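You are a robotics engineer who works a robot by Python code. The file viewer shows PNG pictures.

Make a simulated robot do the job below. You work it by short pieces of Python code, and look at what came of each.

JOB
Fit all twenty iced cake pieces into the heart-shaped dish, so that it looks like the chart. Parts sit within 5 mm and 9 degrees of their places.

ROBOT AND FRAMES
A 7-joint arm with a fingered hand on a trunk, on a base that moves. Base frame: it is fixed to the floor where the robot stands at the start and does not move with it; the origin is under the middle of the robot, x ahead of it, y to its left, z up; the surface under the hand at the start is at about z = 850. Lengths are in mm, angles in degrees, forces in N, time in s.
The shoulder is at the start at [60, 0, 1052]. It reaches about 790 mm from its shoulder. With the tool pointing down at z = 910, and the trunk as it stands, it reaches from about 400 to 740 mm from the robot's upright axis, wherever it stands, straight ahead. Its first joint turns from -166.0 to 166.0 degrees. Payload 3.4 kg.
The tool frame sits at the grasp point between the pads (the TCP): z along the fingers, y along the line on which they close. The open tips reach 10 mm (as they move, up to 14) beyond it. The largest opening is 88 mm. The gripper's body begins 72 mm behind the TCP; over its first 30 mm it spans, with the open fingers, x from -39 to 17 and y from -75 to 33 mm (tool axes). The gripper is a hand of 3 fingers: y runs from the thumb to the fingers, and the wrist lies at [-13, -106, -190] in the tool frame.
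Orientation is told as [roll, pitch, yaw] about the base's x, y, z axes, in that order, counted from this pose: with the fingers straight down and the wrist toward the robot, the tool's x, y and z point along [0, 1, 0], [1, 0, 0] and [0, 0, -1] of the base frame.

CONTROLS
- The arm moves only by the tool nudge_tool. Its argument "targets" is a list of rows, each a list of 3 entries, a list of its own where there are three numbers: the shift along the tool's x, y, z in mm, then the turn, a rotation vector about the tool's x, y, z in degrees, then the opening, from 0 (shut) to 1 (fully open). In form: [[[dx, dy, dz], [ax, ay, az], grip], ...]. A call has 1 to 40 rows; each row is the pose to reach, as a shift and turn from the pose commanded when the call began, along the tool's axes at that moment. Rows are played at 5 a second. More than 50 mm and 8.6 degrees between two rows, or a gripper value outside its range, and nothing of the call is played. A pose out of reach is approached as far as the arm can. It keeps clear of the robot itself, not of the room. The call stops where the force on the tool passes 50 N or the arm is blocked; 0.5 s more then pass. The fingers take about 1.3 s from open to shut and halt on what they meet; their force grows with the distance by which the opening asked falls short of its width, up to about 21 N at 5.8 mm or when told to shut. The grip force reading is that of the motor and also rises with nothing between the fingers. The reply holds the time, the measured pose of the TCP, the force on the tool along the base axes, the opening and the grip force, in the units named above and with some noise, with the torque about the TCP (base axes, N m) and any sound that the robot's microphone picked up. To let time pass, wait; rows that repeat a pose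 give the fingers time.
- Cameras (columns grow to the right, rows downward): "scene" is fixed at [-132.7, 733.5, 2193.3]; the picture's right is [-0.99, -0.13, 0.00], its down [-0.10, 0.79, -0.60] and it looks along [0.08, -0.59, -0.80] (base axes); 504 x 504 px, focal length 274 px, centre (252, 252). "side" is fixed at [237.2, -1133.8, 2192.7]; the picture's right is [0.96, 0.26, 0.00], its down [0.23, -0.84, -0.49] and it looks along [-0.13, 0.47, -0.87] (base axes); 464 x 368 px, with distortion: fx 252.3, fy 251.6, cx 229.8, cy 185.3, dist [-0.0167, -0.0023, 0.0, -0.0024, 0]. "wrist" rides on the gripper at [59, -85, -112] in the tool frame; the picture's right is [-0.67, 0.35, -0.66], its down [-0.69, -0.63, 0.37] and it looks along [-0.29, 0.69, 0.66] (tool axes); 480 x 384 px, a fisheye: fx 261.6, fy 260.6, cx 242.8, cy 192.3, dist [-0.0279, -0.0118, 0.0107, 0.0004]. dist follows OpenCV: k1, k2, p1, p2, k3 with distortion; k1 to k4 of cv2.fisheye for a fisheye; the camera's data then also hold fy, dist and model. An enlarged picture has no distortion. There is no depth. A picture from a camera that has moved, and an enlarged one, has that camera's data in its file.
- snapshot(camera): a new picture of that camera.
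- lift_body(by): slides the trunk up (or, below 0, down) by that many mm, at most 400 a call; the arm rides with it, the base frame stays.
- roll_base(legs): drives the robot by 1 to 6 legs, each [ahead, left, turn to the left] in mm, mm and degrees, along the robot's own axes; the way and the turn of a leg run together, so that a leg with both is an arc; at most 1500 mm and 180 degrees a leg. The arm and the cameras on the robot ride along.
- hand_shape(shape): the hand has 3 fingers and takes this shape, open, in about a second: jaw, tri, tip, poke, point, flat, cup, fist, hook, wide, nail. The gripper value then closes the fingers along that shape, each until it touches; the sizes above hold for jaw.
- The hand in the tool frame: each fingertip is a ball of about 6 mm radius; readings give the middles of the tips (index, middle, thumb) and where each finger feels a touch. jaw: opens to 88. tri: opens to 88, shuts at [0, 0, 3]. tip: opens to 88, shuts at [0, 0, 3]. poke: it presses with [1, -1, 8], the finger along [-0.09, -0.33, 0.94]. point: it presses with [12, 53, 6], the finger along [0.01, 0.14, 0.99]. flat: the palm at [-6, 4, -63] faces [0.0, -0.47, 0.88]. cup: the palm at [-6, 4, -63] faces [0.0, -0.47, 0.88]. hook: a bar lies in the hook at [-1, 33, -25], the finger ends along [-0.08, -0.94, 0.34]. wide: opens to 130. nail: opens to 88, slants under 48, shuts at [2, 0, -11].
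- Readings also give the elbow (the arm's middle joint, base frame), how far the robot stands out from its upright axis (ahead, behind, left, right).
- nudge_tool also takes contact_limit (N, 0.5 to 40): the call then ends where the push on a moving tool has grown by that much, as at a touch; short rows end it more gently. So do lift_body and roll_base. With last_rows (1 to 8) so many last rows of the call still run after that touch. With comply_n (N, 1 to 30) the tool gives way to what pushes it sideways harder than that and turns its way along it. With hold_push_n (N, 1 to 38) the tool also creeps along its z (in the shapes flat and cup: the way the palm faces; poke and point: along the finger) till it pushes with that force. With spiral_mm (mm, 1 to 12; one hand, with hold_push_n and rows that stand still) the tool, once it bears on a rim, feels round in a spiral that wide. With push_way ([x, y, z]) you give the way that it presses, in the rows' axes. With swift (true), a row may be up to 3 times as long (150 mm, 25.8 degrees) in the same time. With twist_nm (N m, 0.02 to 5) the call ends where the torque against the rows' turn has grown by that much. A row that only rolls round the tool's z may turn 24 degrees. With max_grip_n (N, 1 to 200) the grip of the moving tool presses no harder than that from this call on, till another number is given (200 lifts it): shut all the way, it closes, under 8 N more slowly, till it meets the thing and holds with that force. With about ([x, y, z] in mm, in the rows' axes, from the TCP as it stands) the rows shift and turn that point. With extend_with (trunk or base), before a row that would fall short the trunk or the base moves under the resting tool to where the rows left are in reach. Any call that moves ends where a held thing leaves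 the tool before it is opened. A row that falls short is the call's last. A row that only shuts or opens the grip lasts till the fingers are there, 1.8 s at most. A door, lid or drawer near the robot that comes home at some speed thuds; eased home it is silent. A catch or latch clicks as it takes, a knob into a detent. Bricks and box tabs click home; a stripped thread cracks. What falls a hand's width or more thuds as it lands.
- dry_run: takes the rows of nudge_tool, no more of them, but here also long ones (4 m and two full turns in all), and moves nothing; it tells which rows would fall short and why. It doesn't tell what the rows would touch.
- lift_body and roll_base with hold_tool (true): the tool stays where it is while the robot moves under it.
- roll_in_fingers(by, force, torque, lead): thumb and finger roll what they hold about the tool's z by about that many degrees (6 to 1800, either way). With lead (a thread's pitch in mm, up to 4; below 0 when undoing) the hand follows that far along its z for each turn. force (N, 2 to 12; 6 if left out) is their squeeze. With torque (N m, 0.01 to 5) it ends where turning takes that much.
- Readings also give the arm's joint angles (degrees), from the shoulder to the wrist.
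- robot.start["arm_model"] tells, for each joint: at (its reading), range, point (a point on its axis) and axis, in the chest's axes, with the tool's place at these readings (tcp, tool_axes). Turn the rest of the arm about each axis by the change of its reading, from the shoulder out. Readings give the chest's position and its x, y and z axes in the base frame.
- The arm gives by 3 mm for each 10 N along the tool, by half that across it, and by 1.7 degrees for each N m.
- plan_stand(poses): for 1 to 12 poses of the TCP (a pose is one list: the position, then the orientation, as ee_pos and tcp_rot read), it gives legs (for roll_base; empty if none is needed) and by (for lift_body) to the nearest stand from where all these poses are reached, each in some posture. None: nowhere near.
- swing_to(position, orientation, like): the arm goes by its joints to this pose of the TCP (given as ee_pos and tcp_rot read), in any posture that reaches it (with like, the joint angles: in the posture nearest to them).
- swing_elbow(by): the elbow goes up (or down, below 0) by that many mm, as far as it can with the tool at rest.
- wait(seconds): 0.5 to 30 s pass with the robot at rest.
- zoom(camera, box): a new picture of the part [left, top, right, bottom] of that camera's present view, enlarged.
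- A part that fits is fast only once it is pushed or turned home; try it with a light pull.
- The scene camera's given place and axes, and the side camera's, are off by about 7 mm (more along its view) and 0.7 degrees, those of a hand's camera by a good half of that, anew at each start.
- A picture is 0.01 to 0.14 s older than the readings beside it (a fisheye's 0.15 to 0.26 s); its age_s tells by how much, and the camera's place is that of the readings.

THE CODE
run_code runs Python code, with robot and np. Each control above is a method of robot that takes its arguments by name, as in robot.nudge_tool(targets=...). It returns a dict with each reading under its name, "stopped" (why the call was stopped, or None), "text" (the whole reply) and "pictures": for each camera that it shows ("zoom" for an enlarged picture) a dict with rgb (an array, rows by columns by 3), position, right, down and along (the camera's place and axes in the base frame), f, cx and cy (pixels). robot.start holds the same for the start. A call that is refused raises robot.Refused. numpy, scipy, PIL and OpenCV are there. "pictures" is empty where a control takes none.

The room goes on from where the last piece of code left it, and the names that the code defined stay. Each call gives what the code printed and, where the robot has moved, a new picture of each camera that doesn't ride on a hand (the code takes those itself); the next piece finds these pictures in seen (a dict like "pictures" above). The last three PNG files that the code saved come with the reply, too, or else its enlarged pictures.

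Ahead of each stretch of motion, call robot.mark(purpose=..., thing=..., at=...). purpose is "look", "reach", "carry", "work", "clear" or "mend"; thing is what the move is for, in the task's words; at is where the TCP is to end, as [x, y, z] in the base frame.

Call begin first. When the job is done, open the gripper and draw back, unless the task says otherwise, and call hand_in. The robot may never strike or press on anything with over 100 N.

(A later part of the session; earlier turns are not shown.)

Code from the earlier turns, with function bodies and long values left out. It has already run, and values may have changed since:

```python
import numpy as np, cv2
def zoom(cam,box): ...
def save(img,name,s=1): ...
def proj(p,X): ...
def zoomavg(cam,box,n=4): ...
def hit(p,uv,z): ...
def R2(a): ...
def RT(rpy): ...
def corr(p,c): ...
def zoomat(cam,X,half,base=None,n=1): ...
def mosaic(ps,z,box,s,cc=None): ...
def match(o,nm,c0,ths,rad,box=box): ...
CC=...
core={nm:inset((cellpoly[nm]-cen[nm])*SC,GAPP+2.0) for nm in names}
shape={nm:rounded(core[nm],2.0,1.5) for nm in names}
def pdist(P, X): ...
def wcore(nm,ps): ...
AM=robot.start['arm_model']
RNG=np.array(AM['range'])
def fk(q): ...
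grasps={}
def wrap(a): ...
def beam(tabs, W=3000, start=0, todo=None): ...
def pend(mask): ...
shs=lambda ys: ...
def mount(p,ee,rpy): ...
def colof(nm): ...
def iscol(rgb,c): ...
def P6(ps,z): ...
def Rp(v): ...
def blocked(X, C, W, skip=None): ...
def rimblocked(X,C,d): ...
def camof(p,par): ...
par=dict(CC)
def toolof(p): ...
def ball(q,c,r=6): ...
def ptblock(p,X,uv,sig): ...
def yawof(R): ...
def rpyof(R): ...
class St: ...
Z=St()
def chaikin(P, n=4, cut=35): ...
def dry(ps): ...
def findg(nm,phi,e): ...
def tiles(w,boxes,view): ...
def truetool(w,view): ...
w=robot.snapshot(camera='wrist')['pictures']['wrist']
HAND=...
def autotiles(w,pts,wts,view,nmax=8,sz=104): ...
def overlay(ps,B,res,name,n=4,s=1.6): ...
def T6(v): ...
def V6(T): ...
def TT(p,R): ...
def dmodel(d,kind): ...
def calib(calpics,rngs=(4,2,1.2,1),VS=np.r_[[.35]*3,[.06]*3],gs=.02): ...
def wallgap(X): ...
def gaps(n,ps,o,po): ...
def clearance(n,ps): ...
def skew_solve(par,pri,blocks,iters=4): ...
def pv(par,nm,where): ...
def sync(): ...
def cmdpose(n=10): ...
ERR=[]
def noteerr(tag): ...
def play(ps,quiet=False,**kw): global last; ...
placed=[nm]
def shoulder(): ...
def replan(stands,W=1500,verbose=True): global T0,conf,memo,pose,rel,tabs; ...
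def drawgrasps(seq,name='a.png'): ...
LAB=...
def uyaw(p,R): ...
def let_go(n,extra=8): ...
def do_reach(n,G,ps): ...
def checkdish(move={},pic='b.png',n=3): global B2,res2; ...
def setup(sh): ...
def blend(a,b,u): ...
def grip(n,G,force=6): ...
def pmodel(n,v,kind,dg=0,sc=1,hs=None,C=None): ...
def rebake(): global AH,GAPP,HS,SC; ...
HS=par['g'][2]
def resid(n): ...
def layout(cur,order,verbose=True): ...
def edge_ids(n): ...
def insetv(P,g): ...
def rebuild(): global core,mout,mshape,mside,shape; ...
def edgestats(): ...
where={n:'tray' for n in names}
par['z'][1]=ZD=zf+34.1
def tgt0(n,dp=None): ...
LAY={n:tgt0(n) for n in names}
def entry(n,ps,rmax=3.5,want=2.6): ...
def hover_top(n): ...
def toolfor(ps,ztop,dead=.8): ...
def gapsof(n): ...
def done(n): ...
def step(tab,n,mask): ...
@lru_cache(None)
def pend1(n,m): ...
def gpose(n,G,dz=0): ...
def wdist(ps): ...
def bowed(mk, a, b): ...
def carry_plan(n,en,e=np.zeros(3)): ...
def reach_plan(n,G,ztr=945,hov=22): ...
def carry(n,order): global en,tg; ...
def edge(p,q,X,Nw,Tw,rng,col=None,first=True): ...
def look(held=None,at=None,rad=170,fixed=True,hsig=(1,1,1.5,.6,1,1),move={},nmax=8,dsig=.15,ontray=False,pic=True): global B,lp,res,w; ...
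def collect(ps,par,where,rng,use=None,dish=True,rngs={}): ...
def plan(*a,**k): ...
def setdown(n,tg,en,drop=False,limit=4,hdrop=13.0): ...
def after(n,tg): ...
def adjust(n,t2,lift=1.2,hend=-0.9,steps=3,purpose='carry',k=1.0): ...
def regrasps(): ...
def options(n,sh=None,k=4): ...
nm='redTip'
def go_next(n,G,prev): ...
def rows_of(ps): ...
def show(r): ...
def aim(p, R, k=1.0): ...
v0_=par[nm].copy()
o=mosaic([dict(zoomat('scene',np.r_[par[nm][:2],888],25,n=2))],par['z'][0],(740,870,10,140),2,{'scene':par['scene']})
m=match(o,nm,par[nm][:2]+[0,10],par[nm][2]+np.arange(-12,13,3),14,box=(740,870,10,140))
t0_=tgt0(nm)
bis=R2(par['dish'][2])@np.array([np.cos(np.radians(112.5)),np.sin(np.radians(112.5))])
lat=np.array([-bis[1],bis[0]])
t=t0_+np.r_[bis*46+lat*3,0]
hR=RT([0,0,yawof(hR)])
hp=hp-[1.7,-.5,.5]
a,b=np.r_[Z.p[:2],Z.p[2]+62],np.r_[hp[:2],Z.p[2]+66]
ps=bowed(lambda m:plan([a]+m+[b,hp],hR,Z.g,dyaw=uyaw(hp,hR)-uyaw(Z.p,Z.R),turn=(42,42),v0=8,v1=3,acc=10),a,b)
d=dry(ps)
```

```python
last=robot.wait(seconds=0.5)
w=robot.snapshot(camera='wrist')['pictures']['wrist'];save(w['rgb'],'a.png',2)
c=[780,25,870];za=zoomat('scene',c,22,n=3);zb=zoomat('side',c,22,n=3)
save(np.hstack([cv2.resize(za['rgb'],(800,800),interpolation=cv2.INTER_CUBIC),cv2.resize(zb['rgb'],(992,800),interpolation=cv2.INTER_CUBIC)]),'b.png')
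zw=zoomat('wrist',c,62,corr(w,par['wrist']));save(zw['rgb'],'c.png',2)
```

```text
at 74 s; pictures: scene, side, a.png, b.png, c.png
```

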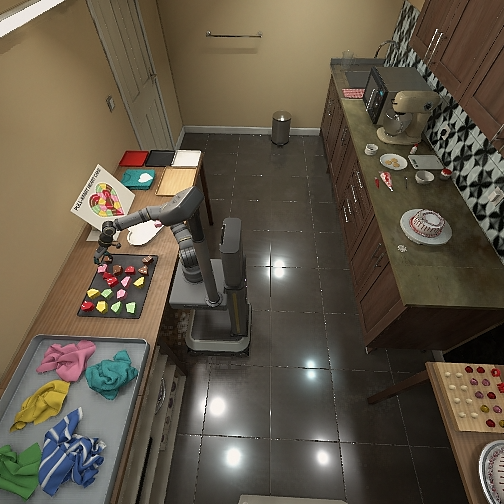

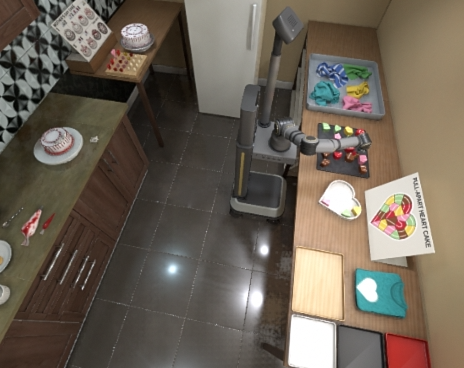

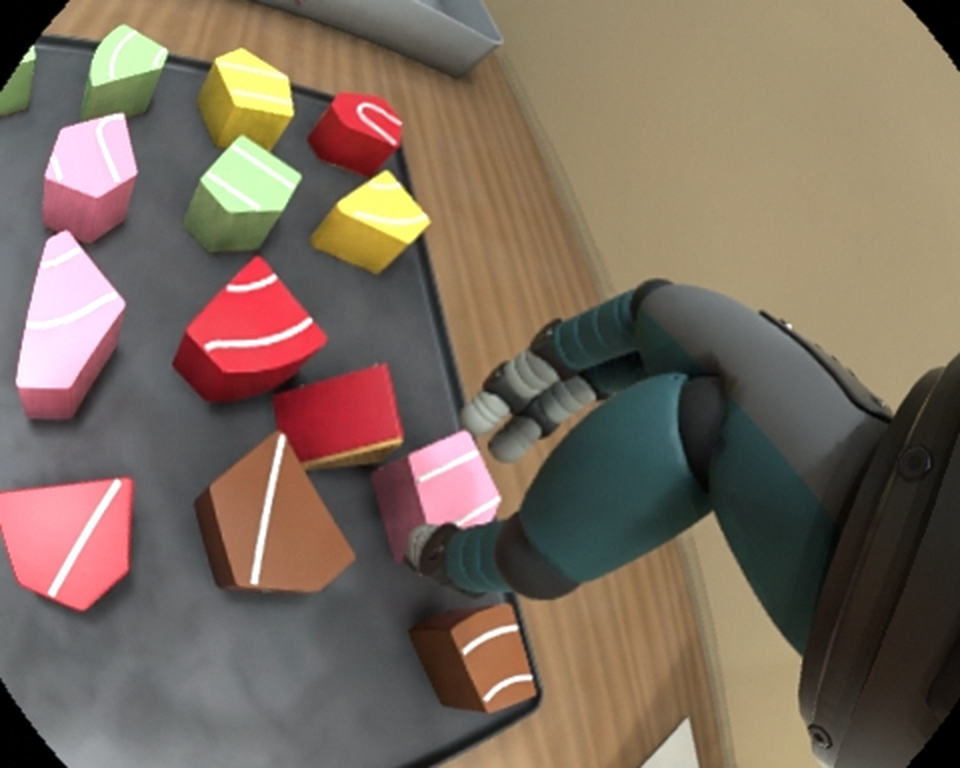

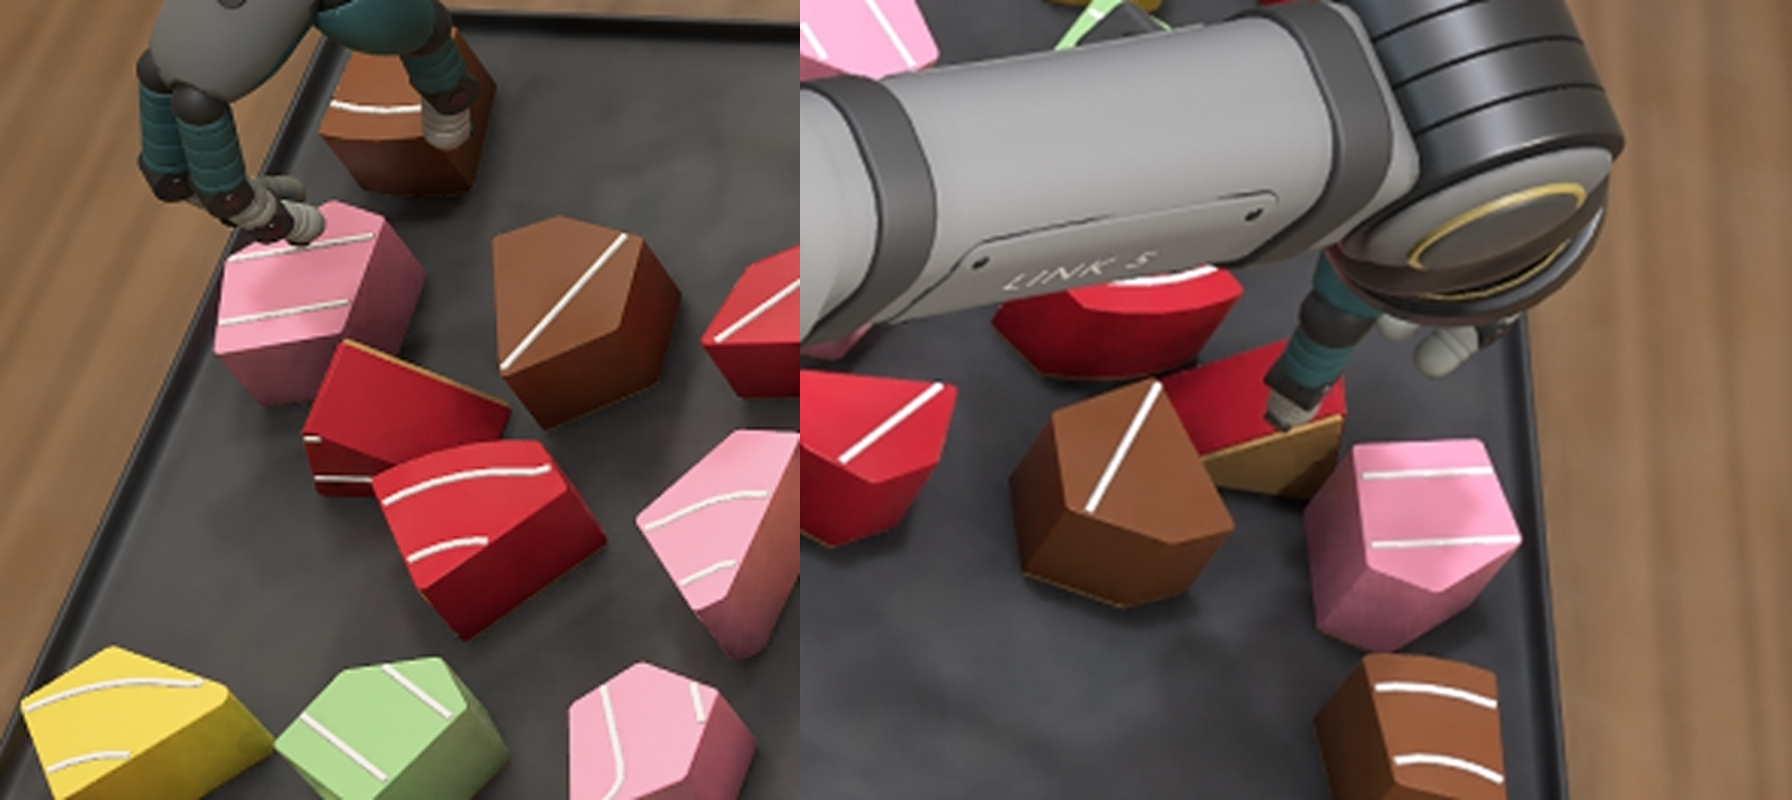

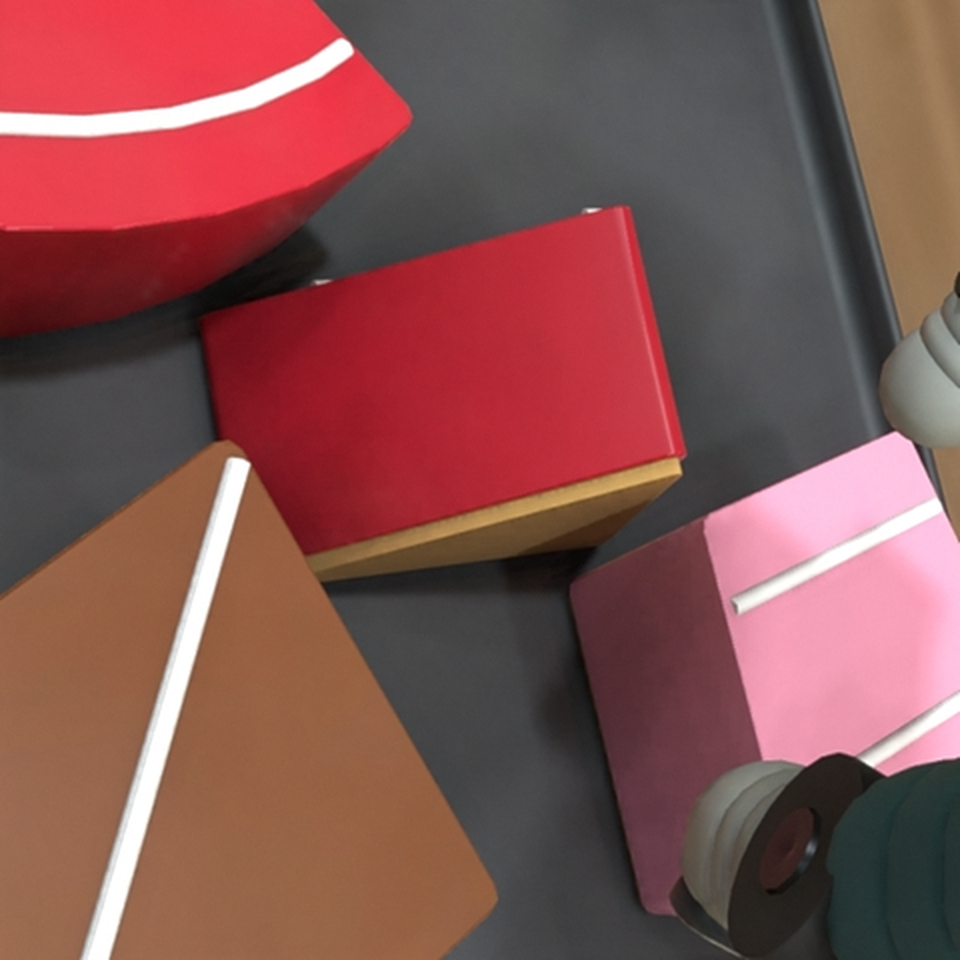

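```python
import inspect, types
names=[k for k,v in globals().items() if isinstance(v,types.FunctionType)]
names=list(grasps)
from PIL import Image
w=robot.snapshot(camera='wrist')['pictures']['wrist']
Image.fromarray(np.asarray(w['rgb']).astype(np.uint8)).resize((1200,960),Image.BICUBIC).save('a.png')
zs=zoomat('side',np.array([770,20,880.]),38,n=3);zc=zoomat('scene',np.array([770,20,880.]),42,n=3)
print(zs['rgb'].shape,zc['rgb'].shape)
Image.fromarray(np.clip(zs['rgb'],0,255).astype(np.uint8)).resize((zs['rgb'].shape[1]*2,zs['rgb'].shape[0]*2),Image.BICUBIC).save('b.png')
Image.fromarray(np.clip(zc['rgb'],0,255).astype(np.uint8)).resize((zc['rgb'].shape[1]*2,zc['rgb'].shape[0]*2),Image.BICUBIC).save('c.png')
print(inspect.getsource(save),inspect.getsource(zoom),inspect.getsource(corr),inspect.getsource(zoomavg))
print({k:v for k,v in last.items() if k not in('pictures','text')})
print(CC)
```

```text
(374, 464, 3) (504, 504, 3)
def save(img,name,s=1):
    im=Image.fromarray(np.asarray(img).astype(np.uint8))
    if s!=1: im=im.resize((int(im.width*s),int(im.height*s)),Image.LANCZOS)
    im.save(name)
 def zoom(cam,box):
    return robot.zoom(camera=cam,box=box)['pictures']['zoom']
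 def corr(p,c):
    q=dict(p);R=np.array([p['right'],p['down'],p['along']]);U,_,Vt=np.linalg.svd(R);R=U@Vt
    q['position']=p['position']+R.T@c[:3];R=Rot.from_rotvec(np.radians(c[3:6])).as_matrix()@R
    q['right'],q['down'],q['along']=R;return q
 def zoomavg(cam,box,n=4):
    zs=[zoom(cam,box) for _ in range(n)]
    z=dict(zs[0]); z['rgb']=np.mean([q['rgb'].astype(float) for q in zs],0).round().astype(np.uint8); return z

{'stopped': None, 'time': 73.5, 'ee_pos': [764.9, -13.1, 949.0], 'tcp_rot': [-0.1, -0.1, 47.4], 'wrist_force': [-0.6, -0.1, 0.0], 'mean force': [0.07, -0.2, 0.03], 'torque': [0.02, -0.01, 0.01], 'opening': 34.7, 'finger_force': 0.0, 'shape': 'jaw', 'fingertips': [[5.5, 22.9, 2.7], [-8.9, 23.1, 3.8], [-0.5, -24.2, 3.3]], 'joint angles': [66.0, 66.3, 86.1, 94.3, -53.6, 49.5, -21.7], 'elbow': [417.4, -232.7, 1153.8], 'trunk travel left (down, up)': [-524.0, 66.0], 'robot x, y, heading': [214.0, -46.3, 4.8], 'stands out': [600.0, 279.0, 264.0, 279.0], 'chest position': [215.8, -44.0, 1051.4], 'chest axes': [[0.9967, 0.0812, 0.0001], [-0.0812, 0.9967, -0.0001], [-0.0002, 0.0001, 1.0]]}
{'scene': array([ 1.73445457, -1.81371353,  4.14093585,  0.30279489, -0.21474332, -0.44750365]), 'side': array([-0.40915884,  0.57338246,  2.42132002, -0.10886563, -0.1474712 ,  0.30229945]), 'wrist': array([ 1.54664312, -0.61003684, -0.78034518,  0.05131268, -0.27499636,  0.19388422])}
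at 74 s; pictures: a.png, b.png, c.png
```

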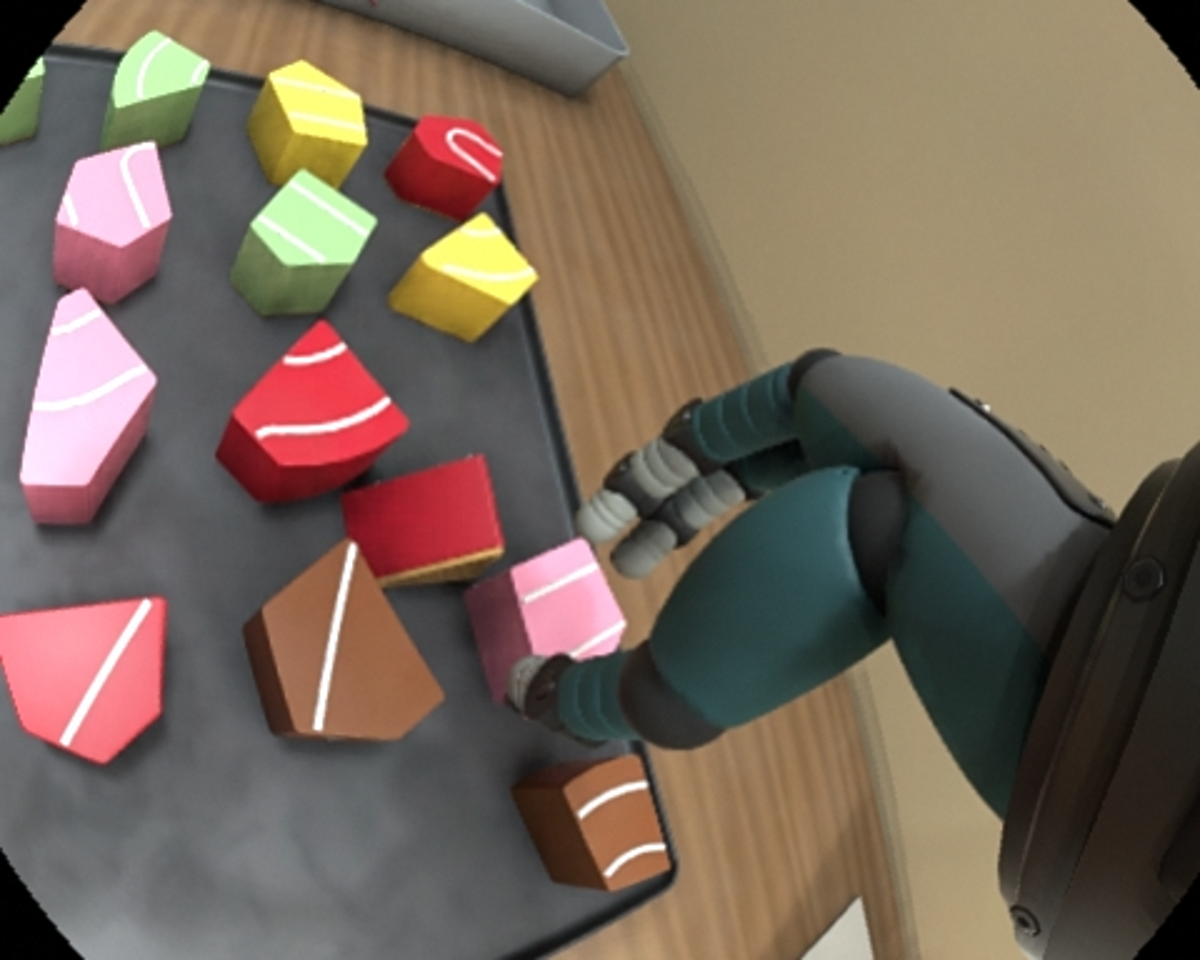

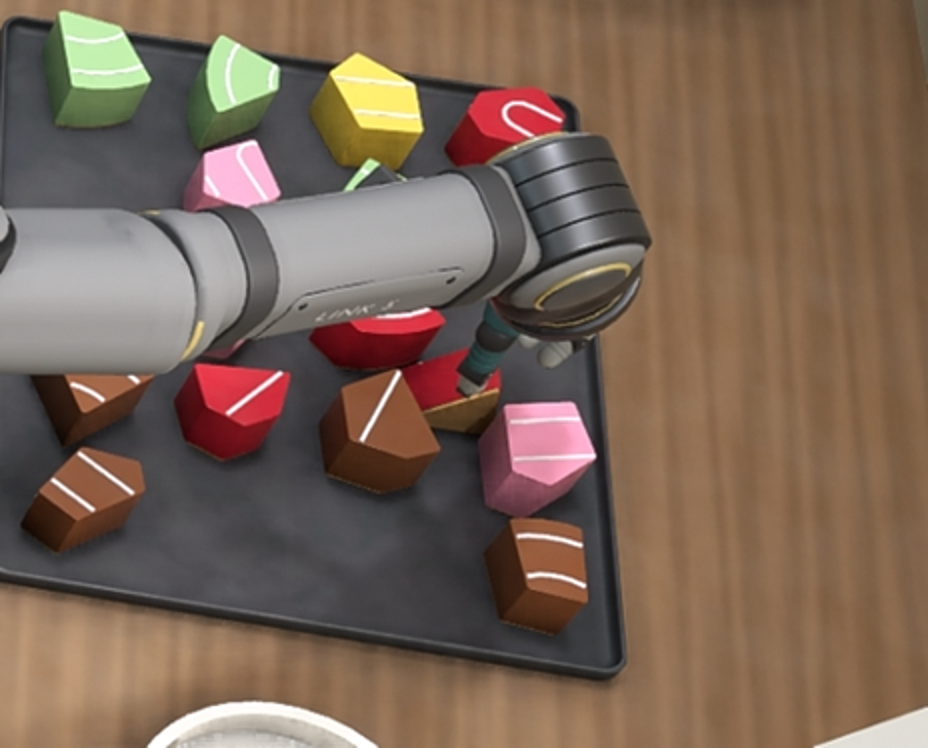

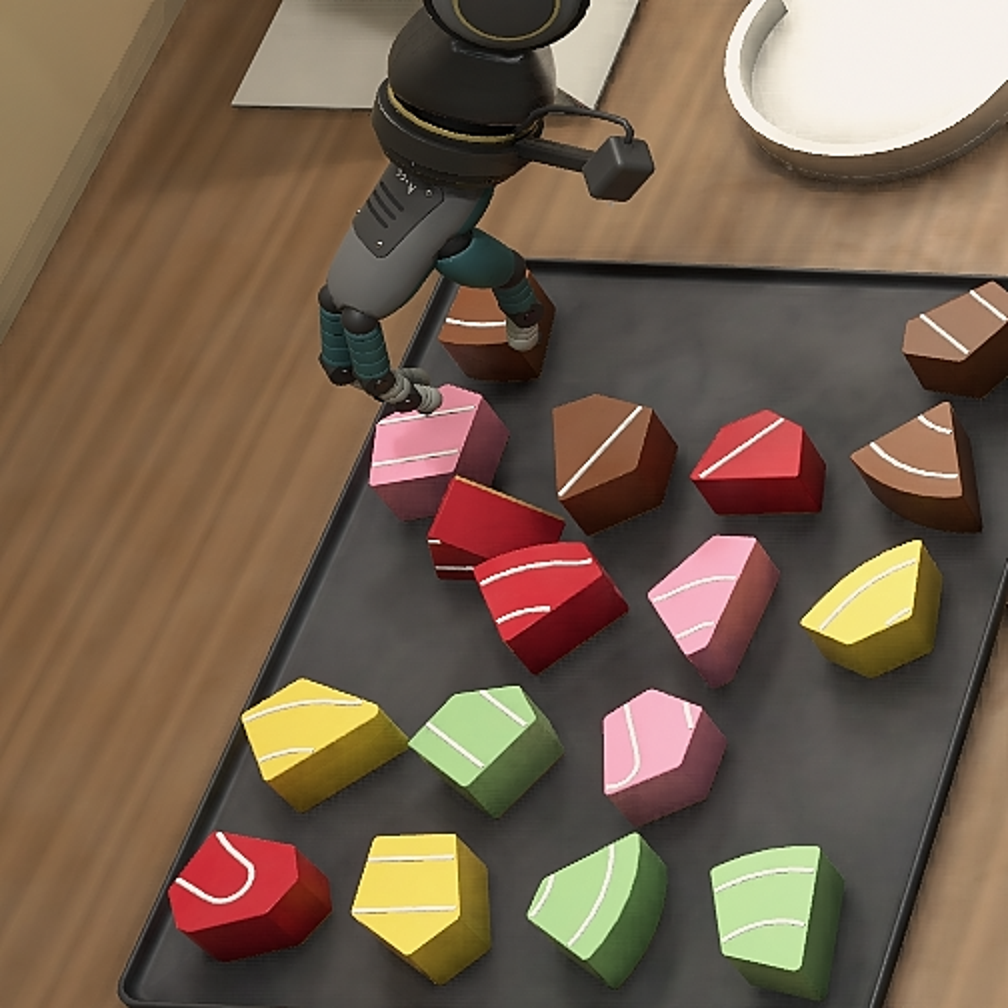

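```python
ERR.pop()
print(ERR[-1][0],ERR[-1][3],ERR[-1][4])
where['redTip']='tray';par['redTip']=np.array([1500.,900,0]);Z.inhand_bak=Z.inhand
look(at=np.array([770,10,890.]),move={'pinkR':(4,4,8),'brownC':(4,4,8),'redT':(3,3,6)})
look(at=np.array([770,10,890.]),move={'pinkR':(2,2,4),'brownC':(2,2,4),'redT':(1,1,2)})
```

```text
grasp [ 1.84451226  0.03457608 -1.26511595] [ 0.1556074  -0.08815338 -0.00859784]
tool [766.28 -13.   949.01] [-0.03 -0.11 47.64] -cmd [ 0.9   0.08 -0.13] [ 0.06 -0.28  0.45] -ee [1.4 0.1 0. ] -cam [ 1.6 -0.3 -1.1] sd [0.24 0.2  0.12] dish [ 0.01 -0.03 -0.01] 0/0 84/84 120/121
   redT [728.55  63.31 226.65] chg [ 0.08 -0.02  0.05] sd [0.09 0.08 0.2 ] 188/192 30/33 73/74
   brownC [731.51 -13.63 206.29] chg [-2.25 -1.2  -2.07] sd [0.08 0.09 0.18] 215/215 91/92 89/90
   pinkR [814.01  -6.45 153.8 ] chg [ 1.94 -0.1  -1.82] sd [0.09 0.1  0.24] 163/164 90/95 83/85
tool [766.22 -13.02 949.09] [-0.03 -0.09 47.62] -cmd [ 0.85  0.06 -0.05] [ 0.06 -0.25  0.43] -ee [1.3 0.1 0.1] -cam [ 1.6 -0.3 -1. ] sd [0.23 0.19 0.11] dish [-0.   -0.02 -0.  ] 0/0 84/84 120/121
   redT [728.53  63.3  226.64] chg [-0.01 -0.01 -0.01] sd [0.09 0.08 0.2 ] 178/180 30/33 73/74
   brownC [731.47 -13.62 206.27] chg [-0.05  0.01 -0.02] sd [0.08 0.09 0.21] 181/181 92/92 89/90
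   pinkR [813.98  -6.47 153.79] chg [-0.02 -0.02 -0.01] sd [0.09 0.1  0.25] 156/156 90/95 82/84
at 74 s; pictures: a.png
```

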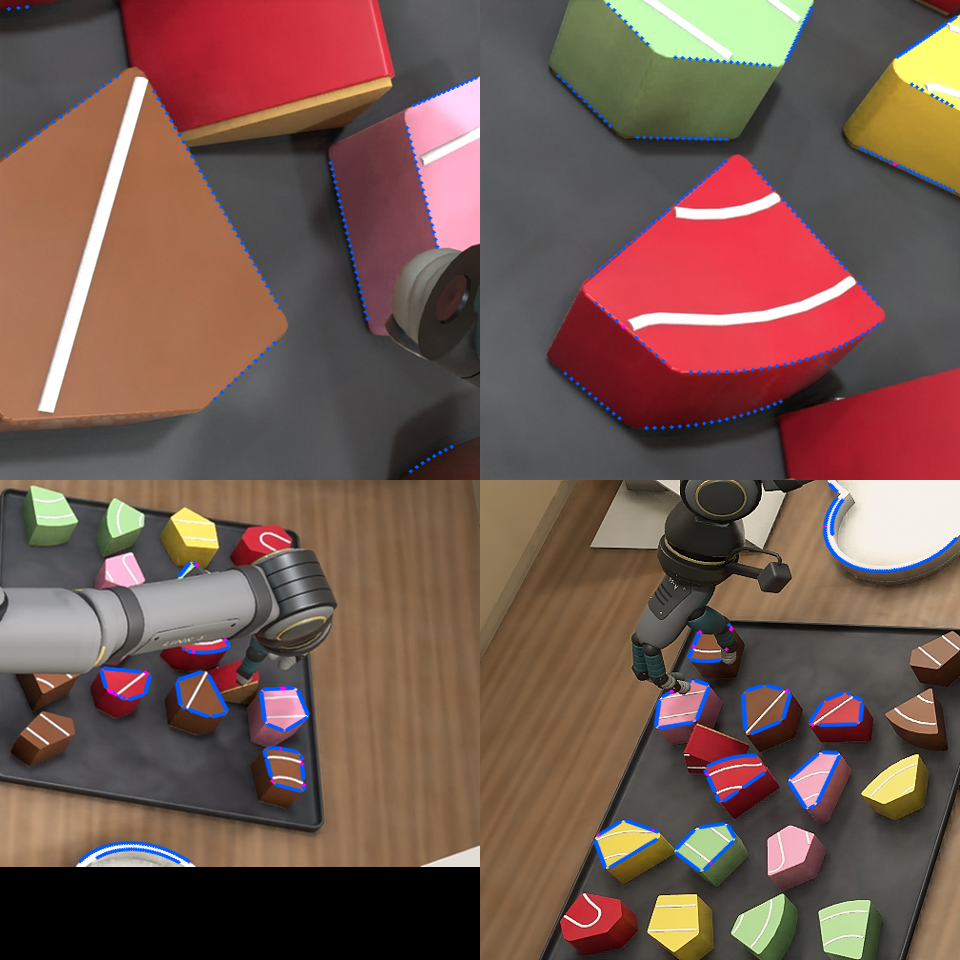

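```python
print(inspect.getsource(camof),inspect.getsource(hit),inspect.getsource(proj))
ZTRAY=par['z'][0]-34.0
wz_=zoomat('wrist',np.array([785,28,875.]),60,base=Z.w,n=2);wz_['view']=Z.view
zs=zoomat('side',np.array([785,28,875.]),16,n=3);zc=zoomat('scene',np.array([785,28,875.]),16,n=3)
save(wz_['rgb'],'a.png',2);save(zs['rgb'],'b.png',2);save(zc['rgb'],'c.png',2)
```

```text
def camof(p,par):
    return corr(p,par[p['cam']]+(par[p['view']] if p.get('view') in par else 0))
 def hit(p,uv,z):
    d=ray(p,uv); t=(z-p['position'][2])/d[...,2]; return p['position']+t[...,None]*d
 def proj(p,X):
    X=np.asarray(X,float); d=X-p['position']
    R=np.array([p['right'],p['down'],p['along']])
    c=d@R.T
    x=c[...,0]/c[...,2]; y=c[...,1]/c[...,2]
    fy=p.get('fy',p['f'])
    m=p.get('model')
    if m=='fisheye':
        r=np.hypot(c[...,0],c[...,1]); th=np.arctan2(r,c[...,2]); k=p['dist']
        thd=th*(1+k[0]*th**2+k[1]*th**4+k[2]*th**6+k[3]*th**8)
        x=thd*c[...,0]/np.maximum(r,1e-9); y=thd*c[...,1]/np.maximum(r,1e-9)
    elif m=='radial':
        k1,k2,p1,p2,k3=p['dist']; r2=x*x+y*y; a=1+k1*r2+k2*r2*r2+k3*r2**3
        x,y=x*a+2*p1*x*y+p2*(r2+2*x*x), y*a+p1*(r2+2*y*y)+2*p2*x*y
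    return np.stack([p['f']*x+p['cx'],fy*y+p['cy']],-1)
at 74 s; pictures: a.png, b.png, c.png
```

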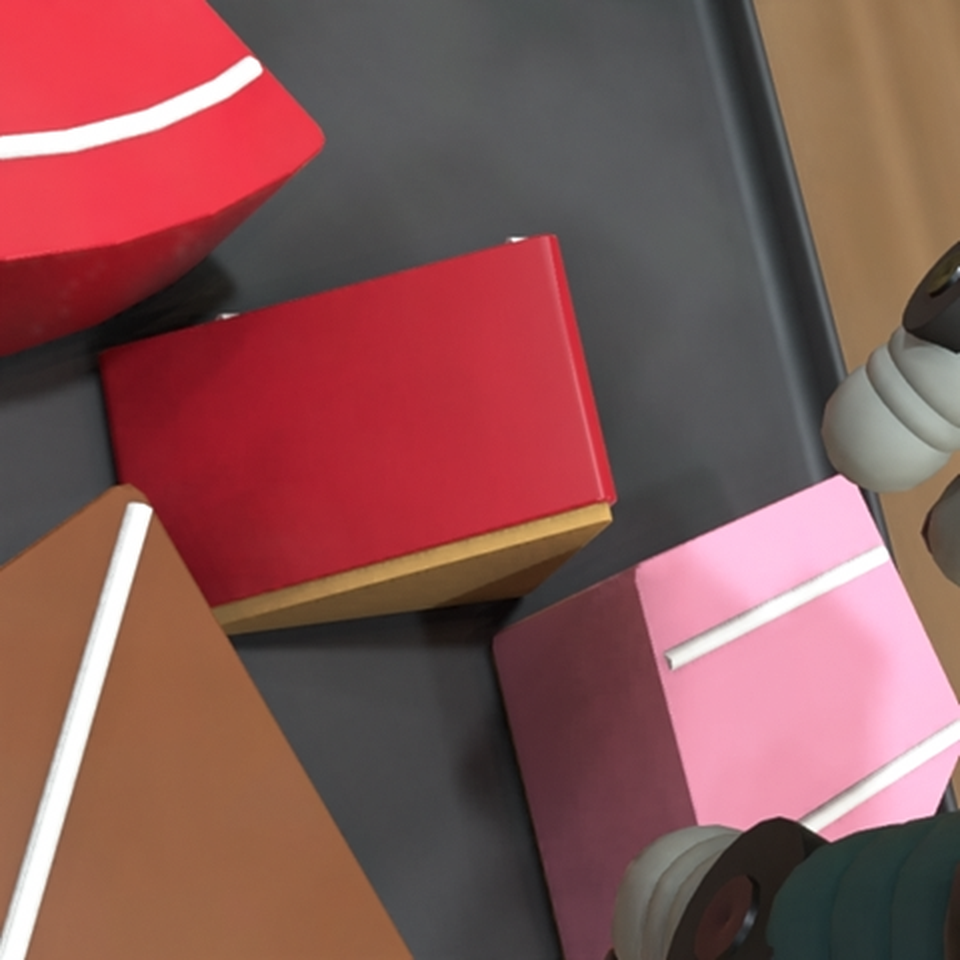

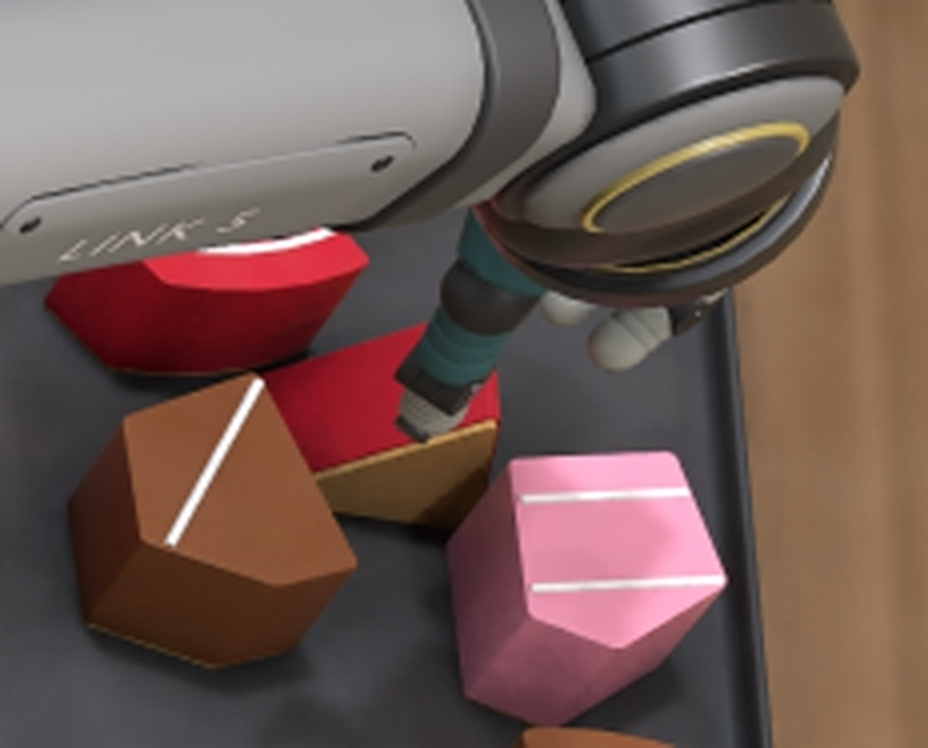

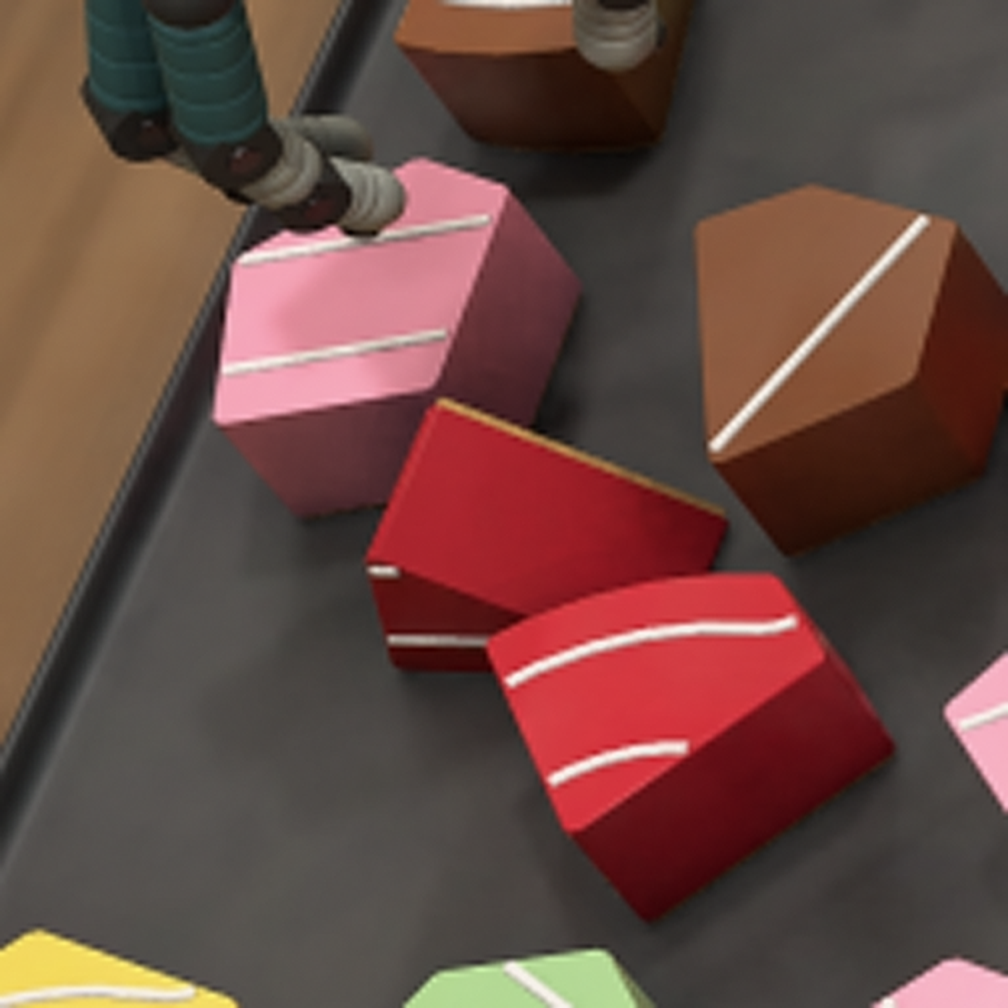

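```python
from scipy.optimize import least_squares
def lyingT(x,y,a):
    # a: direction (deg) of the piece's own up axis; wall face down
    zc_=np.array([np.cos(np.radians(a)),np.sin(np.radians(a)),0]);nw=np.array([-1,-1,0])/2**.5;tw=np.cross([0,0,1],nw)
    A=np.c_[nw,tw,[0,0,1]];Bm=np.c_[[0,0,-1],np.cross(zc_,[0,0,-1]),zc_];R=Bm@A.T
    dw=(core['redTip']@nw[:2]).max()+2
    return TT(np.array([x,y,ZTRAY+dw]),R)
cR_=core['redTip'];cc_=cR_.mean(0);vv=[c+2*(c-cc_)/np.linalg.norm(c-cc_) for c in cR_] # C6, wall vertex, T
ob_w=[(2,0,(100,355)),(0,0,(548,237)),(0,1,(608,500))];ob_c=[(2,1,(728,522)),(0,1,(435,405)),(0,0,(368,562)),(1,0,(392,668))]
wz_['cam']='wrist'
def rs(v):
    T=lyingT(*v);o=[]
    for p,obs in ((wz_,ob_w),(zc,ob_c)):
        q=camof(p,par)
        for i,kd,uv in obs: o+=list(proj(q,(T@np.r_[vv[i],-HS*kd,1])[:3])-np.array(uv)/2)
    return np.array(o)
f_=least_squares(rs,[785,40,70]);print(f_.x,f_.fun.round(1));LIE=f_.x.copy();TL=lyingT(*LIE)
for i in range(3): print([(TL@np.r_[vv[i],-h_,1])[:3].round(1) for h_ in (0,34)])
def planview(name='a.png',extra=[],bx=(520,880,-520,270),s=2):
    im=np.full((int((bx[1]-bx[0])*s),int((bx[3]-bx[2])*s),3),255,np.uint8);f=lambda P:np.int32(np.c_[(bx[3]-P[:,1])*s,(bx[1]-P[:,0])*s])
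    for n in names:
        ps_=par[n][:3] if n in placed else LAY[n]
        P=shape[n][0]@R2(ps_[2]).T+ps_[:2];cv2.polylines(im,[f(P)],True,(0,0,0) if n in placed else (160,160,160),1,cv2.LINE_AA);cv2.putText(im,n,tuple(map(int,f(ps_[None,:2])[0]+[-25,3])),0,.4,(0,0,255),1)
        if n not in placed and where[n]=='tray':
            P=shape[n][0]@R2(par[n][2]).T+par[n][:2];cv2.polylines(im,[f(P)],True,(0,0,0),1,cv2.LINE_AA);cv2.putText(im,n,tuple(map(int,f(par[n][None,:2])[0]+[-25,3])),0,.4,(0,0,255),1)
    for P in extra: cv2.polylines(im,[f(np.array(P)[:,:2])],True,(255,0,0),1,cv2.LINE_AA)
    save(im,name)
planview(extra=[[(TL@np.r_[vv[i],-h_,1])[:3] for i,h_ in ((a_,0),(b_,0),(b_,34),(a_,34))] for a_,b_ in ((0,1),(1,2),(2,0))])
```

```text
[774.0395196   47.99419134  94.64237322] [-3.9 -0.1  4.1 -1.1  3.  -1.8  2.9  1.8 -1.1 -0.2  0.1 -2.9  1.5 -0.8]
[array([783.4,  48.8, 894.6]), array([786.2,  14.9, 894.6])]
[array([795.9,  49.8, 855.8]), array([798.6,  15.9, 855.8])]
[array([745.2,  45.6, 856.1]), array([747.9,  11.8, 856.1])]
at 74 s; pictures: a.png
```

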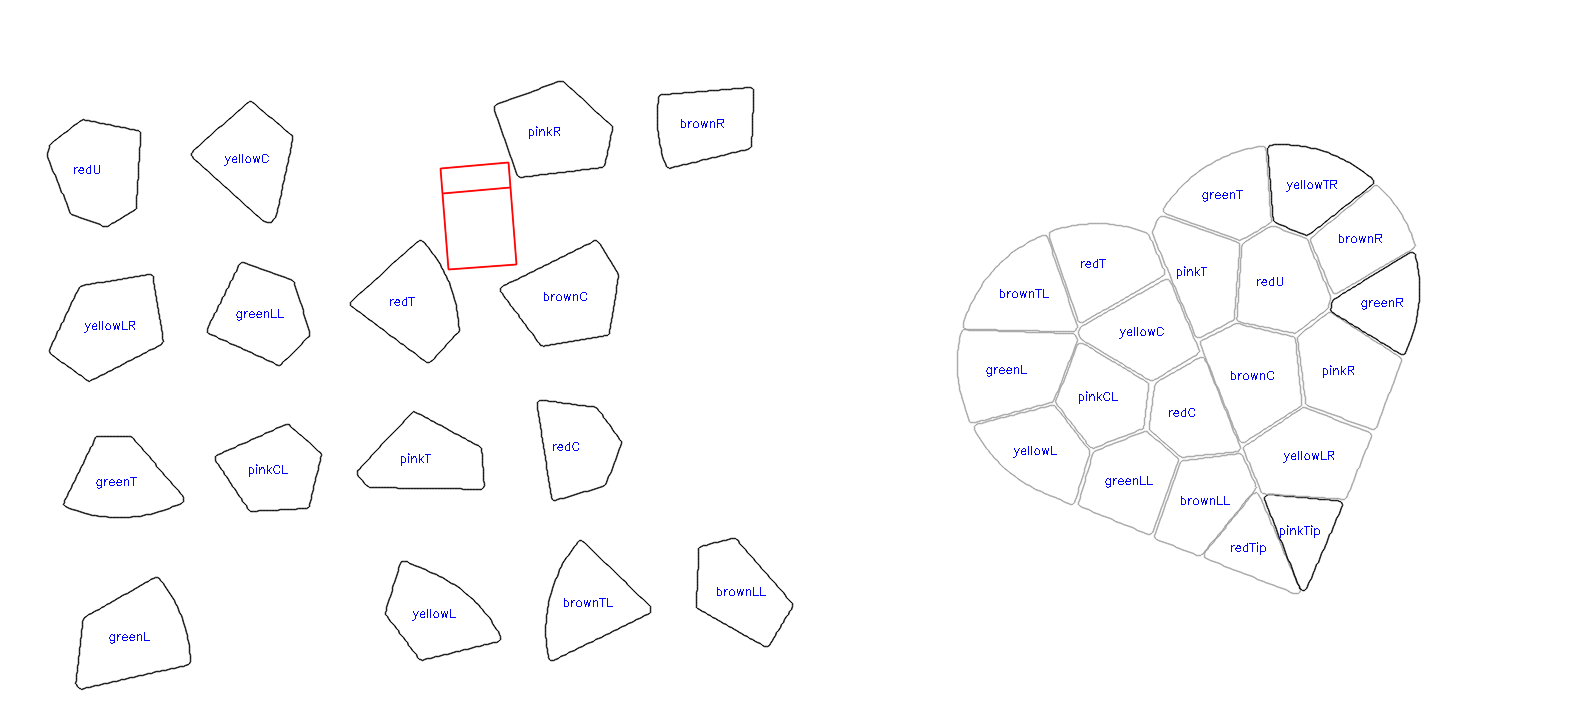

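```python
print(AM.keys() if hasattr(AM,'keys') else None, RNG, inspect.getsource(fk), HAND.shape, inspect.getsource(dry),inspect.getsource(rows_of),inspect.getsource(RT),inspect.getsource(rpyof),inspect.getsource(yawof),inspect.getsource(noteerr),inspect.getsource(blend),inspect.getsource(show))
print(HAND.round(0))
todo=[n for n in names if n not in placed]
def distinct(G,k=4):
    out=[]
    for g in G:
        if all(abs(wrap(g[1]-o[1]))>14 for o in out): out.append(g)
        if len(out)>=k: break
    return out
for n in todo:
    print(n,' | '.join('c%.0f phi%d e%d w%.0f mis%.1f (%.0f %.0f %.0f)'%(g[0],g[1],g[2],g[4],g[5],g[6],g[7],g[8]) for g in distinct(grasps[n])))
```

```text
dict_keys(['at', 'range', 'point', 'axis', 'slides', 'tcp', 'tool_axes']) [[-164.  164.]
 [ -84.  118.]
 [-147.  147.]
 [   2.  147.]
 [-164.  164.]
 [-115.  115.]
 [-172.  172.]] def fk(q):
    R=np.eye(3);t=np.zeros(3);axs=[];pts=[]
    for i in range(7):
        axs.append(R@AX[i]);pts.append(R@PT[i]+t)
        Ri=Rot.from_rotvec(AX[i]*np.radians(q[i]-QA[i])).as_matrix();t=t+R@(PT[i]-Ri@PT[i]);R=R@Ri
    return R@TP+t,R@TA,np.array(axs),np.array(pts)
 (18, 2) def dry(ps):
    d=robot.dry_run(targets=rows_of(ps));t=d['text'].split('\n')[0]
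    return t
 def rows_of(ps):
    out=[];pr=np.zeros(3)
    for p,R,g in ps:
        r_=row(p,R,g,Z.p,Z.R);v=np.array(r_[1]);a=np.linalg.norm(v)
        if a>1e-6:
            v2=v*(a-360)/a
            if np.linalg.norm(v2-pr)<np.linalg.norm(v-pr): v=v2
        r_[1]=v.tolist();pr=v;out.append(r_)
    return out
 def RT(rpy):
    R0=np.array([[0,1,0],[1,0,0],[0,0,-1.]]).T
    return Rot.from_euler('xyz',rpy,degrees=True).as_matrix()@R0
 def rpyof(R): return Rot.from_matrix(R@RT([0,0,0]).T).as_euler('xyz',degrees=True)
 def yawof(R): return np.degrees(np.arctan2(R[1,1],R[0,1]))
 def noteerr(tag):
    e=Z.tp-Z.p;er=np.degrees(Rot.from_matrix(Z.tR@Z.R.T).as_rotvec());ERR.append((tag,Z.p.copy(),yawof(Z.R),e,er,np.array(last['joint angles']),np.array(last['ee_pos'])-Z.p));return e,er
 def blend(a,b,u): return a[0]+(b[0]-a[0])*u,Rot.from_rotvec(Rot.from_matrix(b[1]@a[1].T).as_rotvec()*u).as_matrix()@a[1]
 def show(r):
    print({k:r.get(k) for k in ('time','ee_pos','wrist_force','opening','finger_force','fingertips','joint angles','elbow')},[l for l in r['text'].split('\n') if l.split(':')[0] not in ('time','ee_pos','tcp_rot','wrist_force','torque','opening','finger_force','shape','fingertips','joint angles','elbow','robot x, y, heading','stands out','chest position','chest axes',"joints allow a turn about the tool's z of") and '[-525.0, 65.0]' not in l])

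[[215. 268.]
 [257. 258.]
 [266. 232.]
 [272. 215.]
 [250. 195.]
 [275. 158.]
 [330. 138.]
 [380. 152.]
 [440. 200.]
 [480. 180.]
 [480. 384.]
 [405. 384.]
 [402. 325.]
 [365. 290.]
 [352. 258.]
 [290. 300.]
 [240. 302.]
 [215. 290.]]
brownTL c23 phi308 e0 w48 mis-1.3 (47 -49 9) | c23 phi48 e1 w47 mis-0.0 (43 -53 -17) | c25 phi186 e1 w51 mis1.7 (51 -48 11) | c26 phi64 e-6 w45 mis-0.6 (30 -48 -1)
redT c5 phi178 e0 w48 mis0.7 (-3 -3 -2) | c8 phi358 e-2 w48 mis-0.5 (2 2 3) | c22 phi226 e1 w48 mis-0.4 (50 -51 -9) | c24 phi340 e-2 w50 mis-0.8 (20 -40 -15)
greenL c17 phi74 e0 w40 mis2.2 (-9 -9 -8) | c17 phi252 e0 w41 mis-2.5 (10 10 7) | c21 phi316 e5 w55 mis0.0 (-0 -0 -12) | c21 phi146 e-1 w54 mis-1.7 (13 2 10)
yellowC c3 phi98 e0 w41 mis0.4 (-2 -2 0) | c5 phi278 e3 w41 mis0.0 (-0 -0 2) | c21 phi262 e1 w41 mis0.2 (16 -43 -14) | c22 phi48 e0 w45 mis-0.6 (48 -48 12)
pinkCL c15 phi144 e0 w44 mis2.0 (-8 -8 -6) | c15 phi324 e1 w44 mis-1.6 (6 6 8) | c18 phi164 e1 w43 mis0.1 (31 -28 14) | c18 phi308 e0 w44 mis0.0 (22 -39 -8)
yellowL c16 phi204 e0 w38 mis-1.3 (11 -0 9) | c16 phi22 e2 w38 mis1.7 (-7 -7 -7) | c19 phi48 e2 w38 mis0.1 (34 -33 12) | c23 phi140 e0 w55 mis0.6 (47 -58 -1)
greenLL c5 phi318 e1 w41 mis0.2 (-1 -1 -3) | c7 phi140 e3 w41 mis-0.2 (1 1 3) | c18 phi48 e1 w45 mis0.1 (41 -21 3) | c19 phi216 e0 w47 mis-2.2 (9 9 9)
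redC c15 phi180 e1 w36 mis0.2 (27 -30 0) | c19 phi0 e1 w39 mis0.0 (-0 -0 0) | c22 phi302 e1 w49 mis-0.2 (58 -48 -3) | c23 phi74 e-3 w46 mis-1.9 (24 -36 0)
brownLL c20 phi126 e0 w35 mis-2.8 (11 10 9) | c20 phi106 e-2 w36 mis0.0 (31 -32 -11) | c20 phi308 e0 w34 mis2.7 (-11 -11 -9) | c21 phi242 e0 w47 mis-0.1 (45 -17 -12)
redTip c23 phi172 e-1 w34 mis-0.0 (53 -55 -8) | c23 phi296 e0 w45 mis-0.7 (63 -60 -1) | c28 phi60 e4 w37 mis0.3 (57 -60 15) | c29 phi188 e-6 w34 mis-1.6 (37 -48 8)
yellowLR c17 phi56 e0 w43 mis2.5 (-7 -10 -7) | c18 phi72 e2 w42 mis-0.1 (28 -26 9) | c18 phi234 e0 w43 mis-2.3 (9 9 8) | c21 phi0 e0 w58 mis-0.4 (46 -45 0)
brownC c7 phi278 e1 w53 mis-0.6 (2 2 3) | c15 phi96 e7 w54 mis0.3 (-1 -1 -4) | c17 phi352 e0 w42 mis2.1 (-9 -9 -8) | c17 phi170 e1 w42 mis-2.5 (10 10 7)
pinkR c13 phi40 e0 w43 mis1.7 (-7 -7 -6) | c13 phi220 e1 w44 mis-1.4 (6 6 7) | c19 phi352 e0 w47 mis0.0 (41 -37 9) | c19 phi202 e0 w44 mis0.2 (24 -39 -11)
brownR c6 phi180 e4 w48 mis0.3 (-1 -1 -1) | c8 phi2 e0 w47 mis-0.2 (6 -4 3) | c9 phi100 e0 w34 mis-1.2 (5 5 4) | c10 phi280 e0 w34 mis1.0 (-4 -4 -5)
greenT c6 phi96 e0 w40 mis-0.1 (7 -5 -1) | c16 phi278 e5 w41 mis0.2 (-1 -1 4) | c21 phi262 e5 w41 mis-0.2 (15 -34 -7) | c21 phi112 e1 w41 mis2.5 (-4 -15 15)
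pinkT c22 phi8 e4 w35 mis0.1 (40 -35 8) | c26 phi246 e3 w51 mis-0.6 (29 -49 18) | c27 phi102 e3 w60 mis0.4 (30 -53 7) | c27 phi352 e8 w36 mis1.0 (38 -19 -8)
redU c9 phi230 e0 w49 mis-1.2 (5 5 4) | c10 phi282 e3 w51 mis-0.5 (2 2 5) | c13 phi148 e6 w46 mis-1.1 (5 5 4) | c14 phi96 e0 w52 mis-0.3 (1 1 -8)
at 74 s; pictures: none, as the robot has not moved
```

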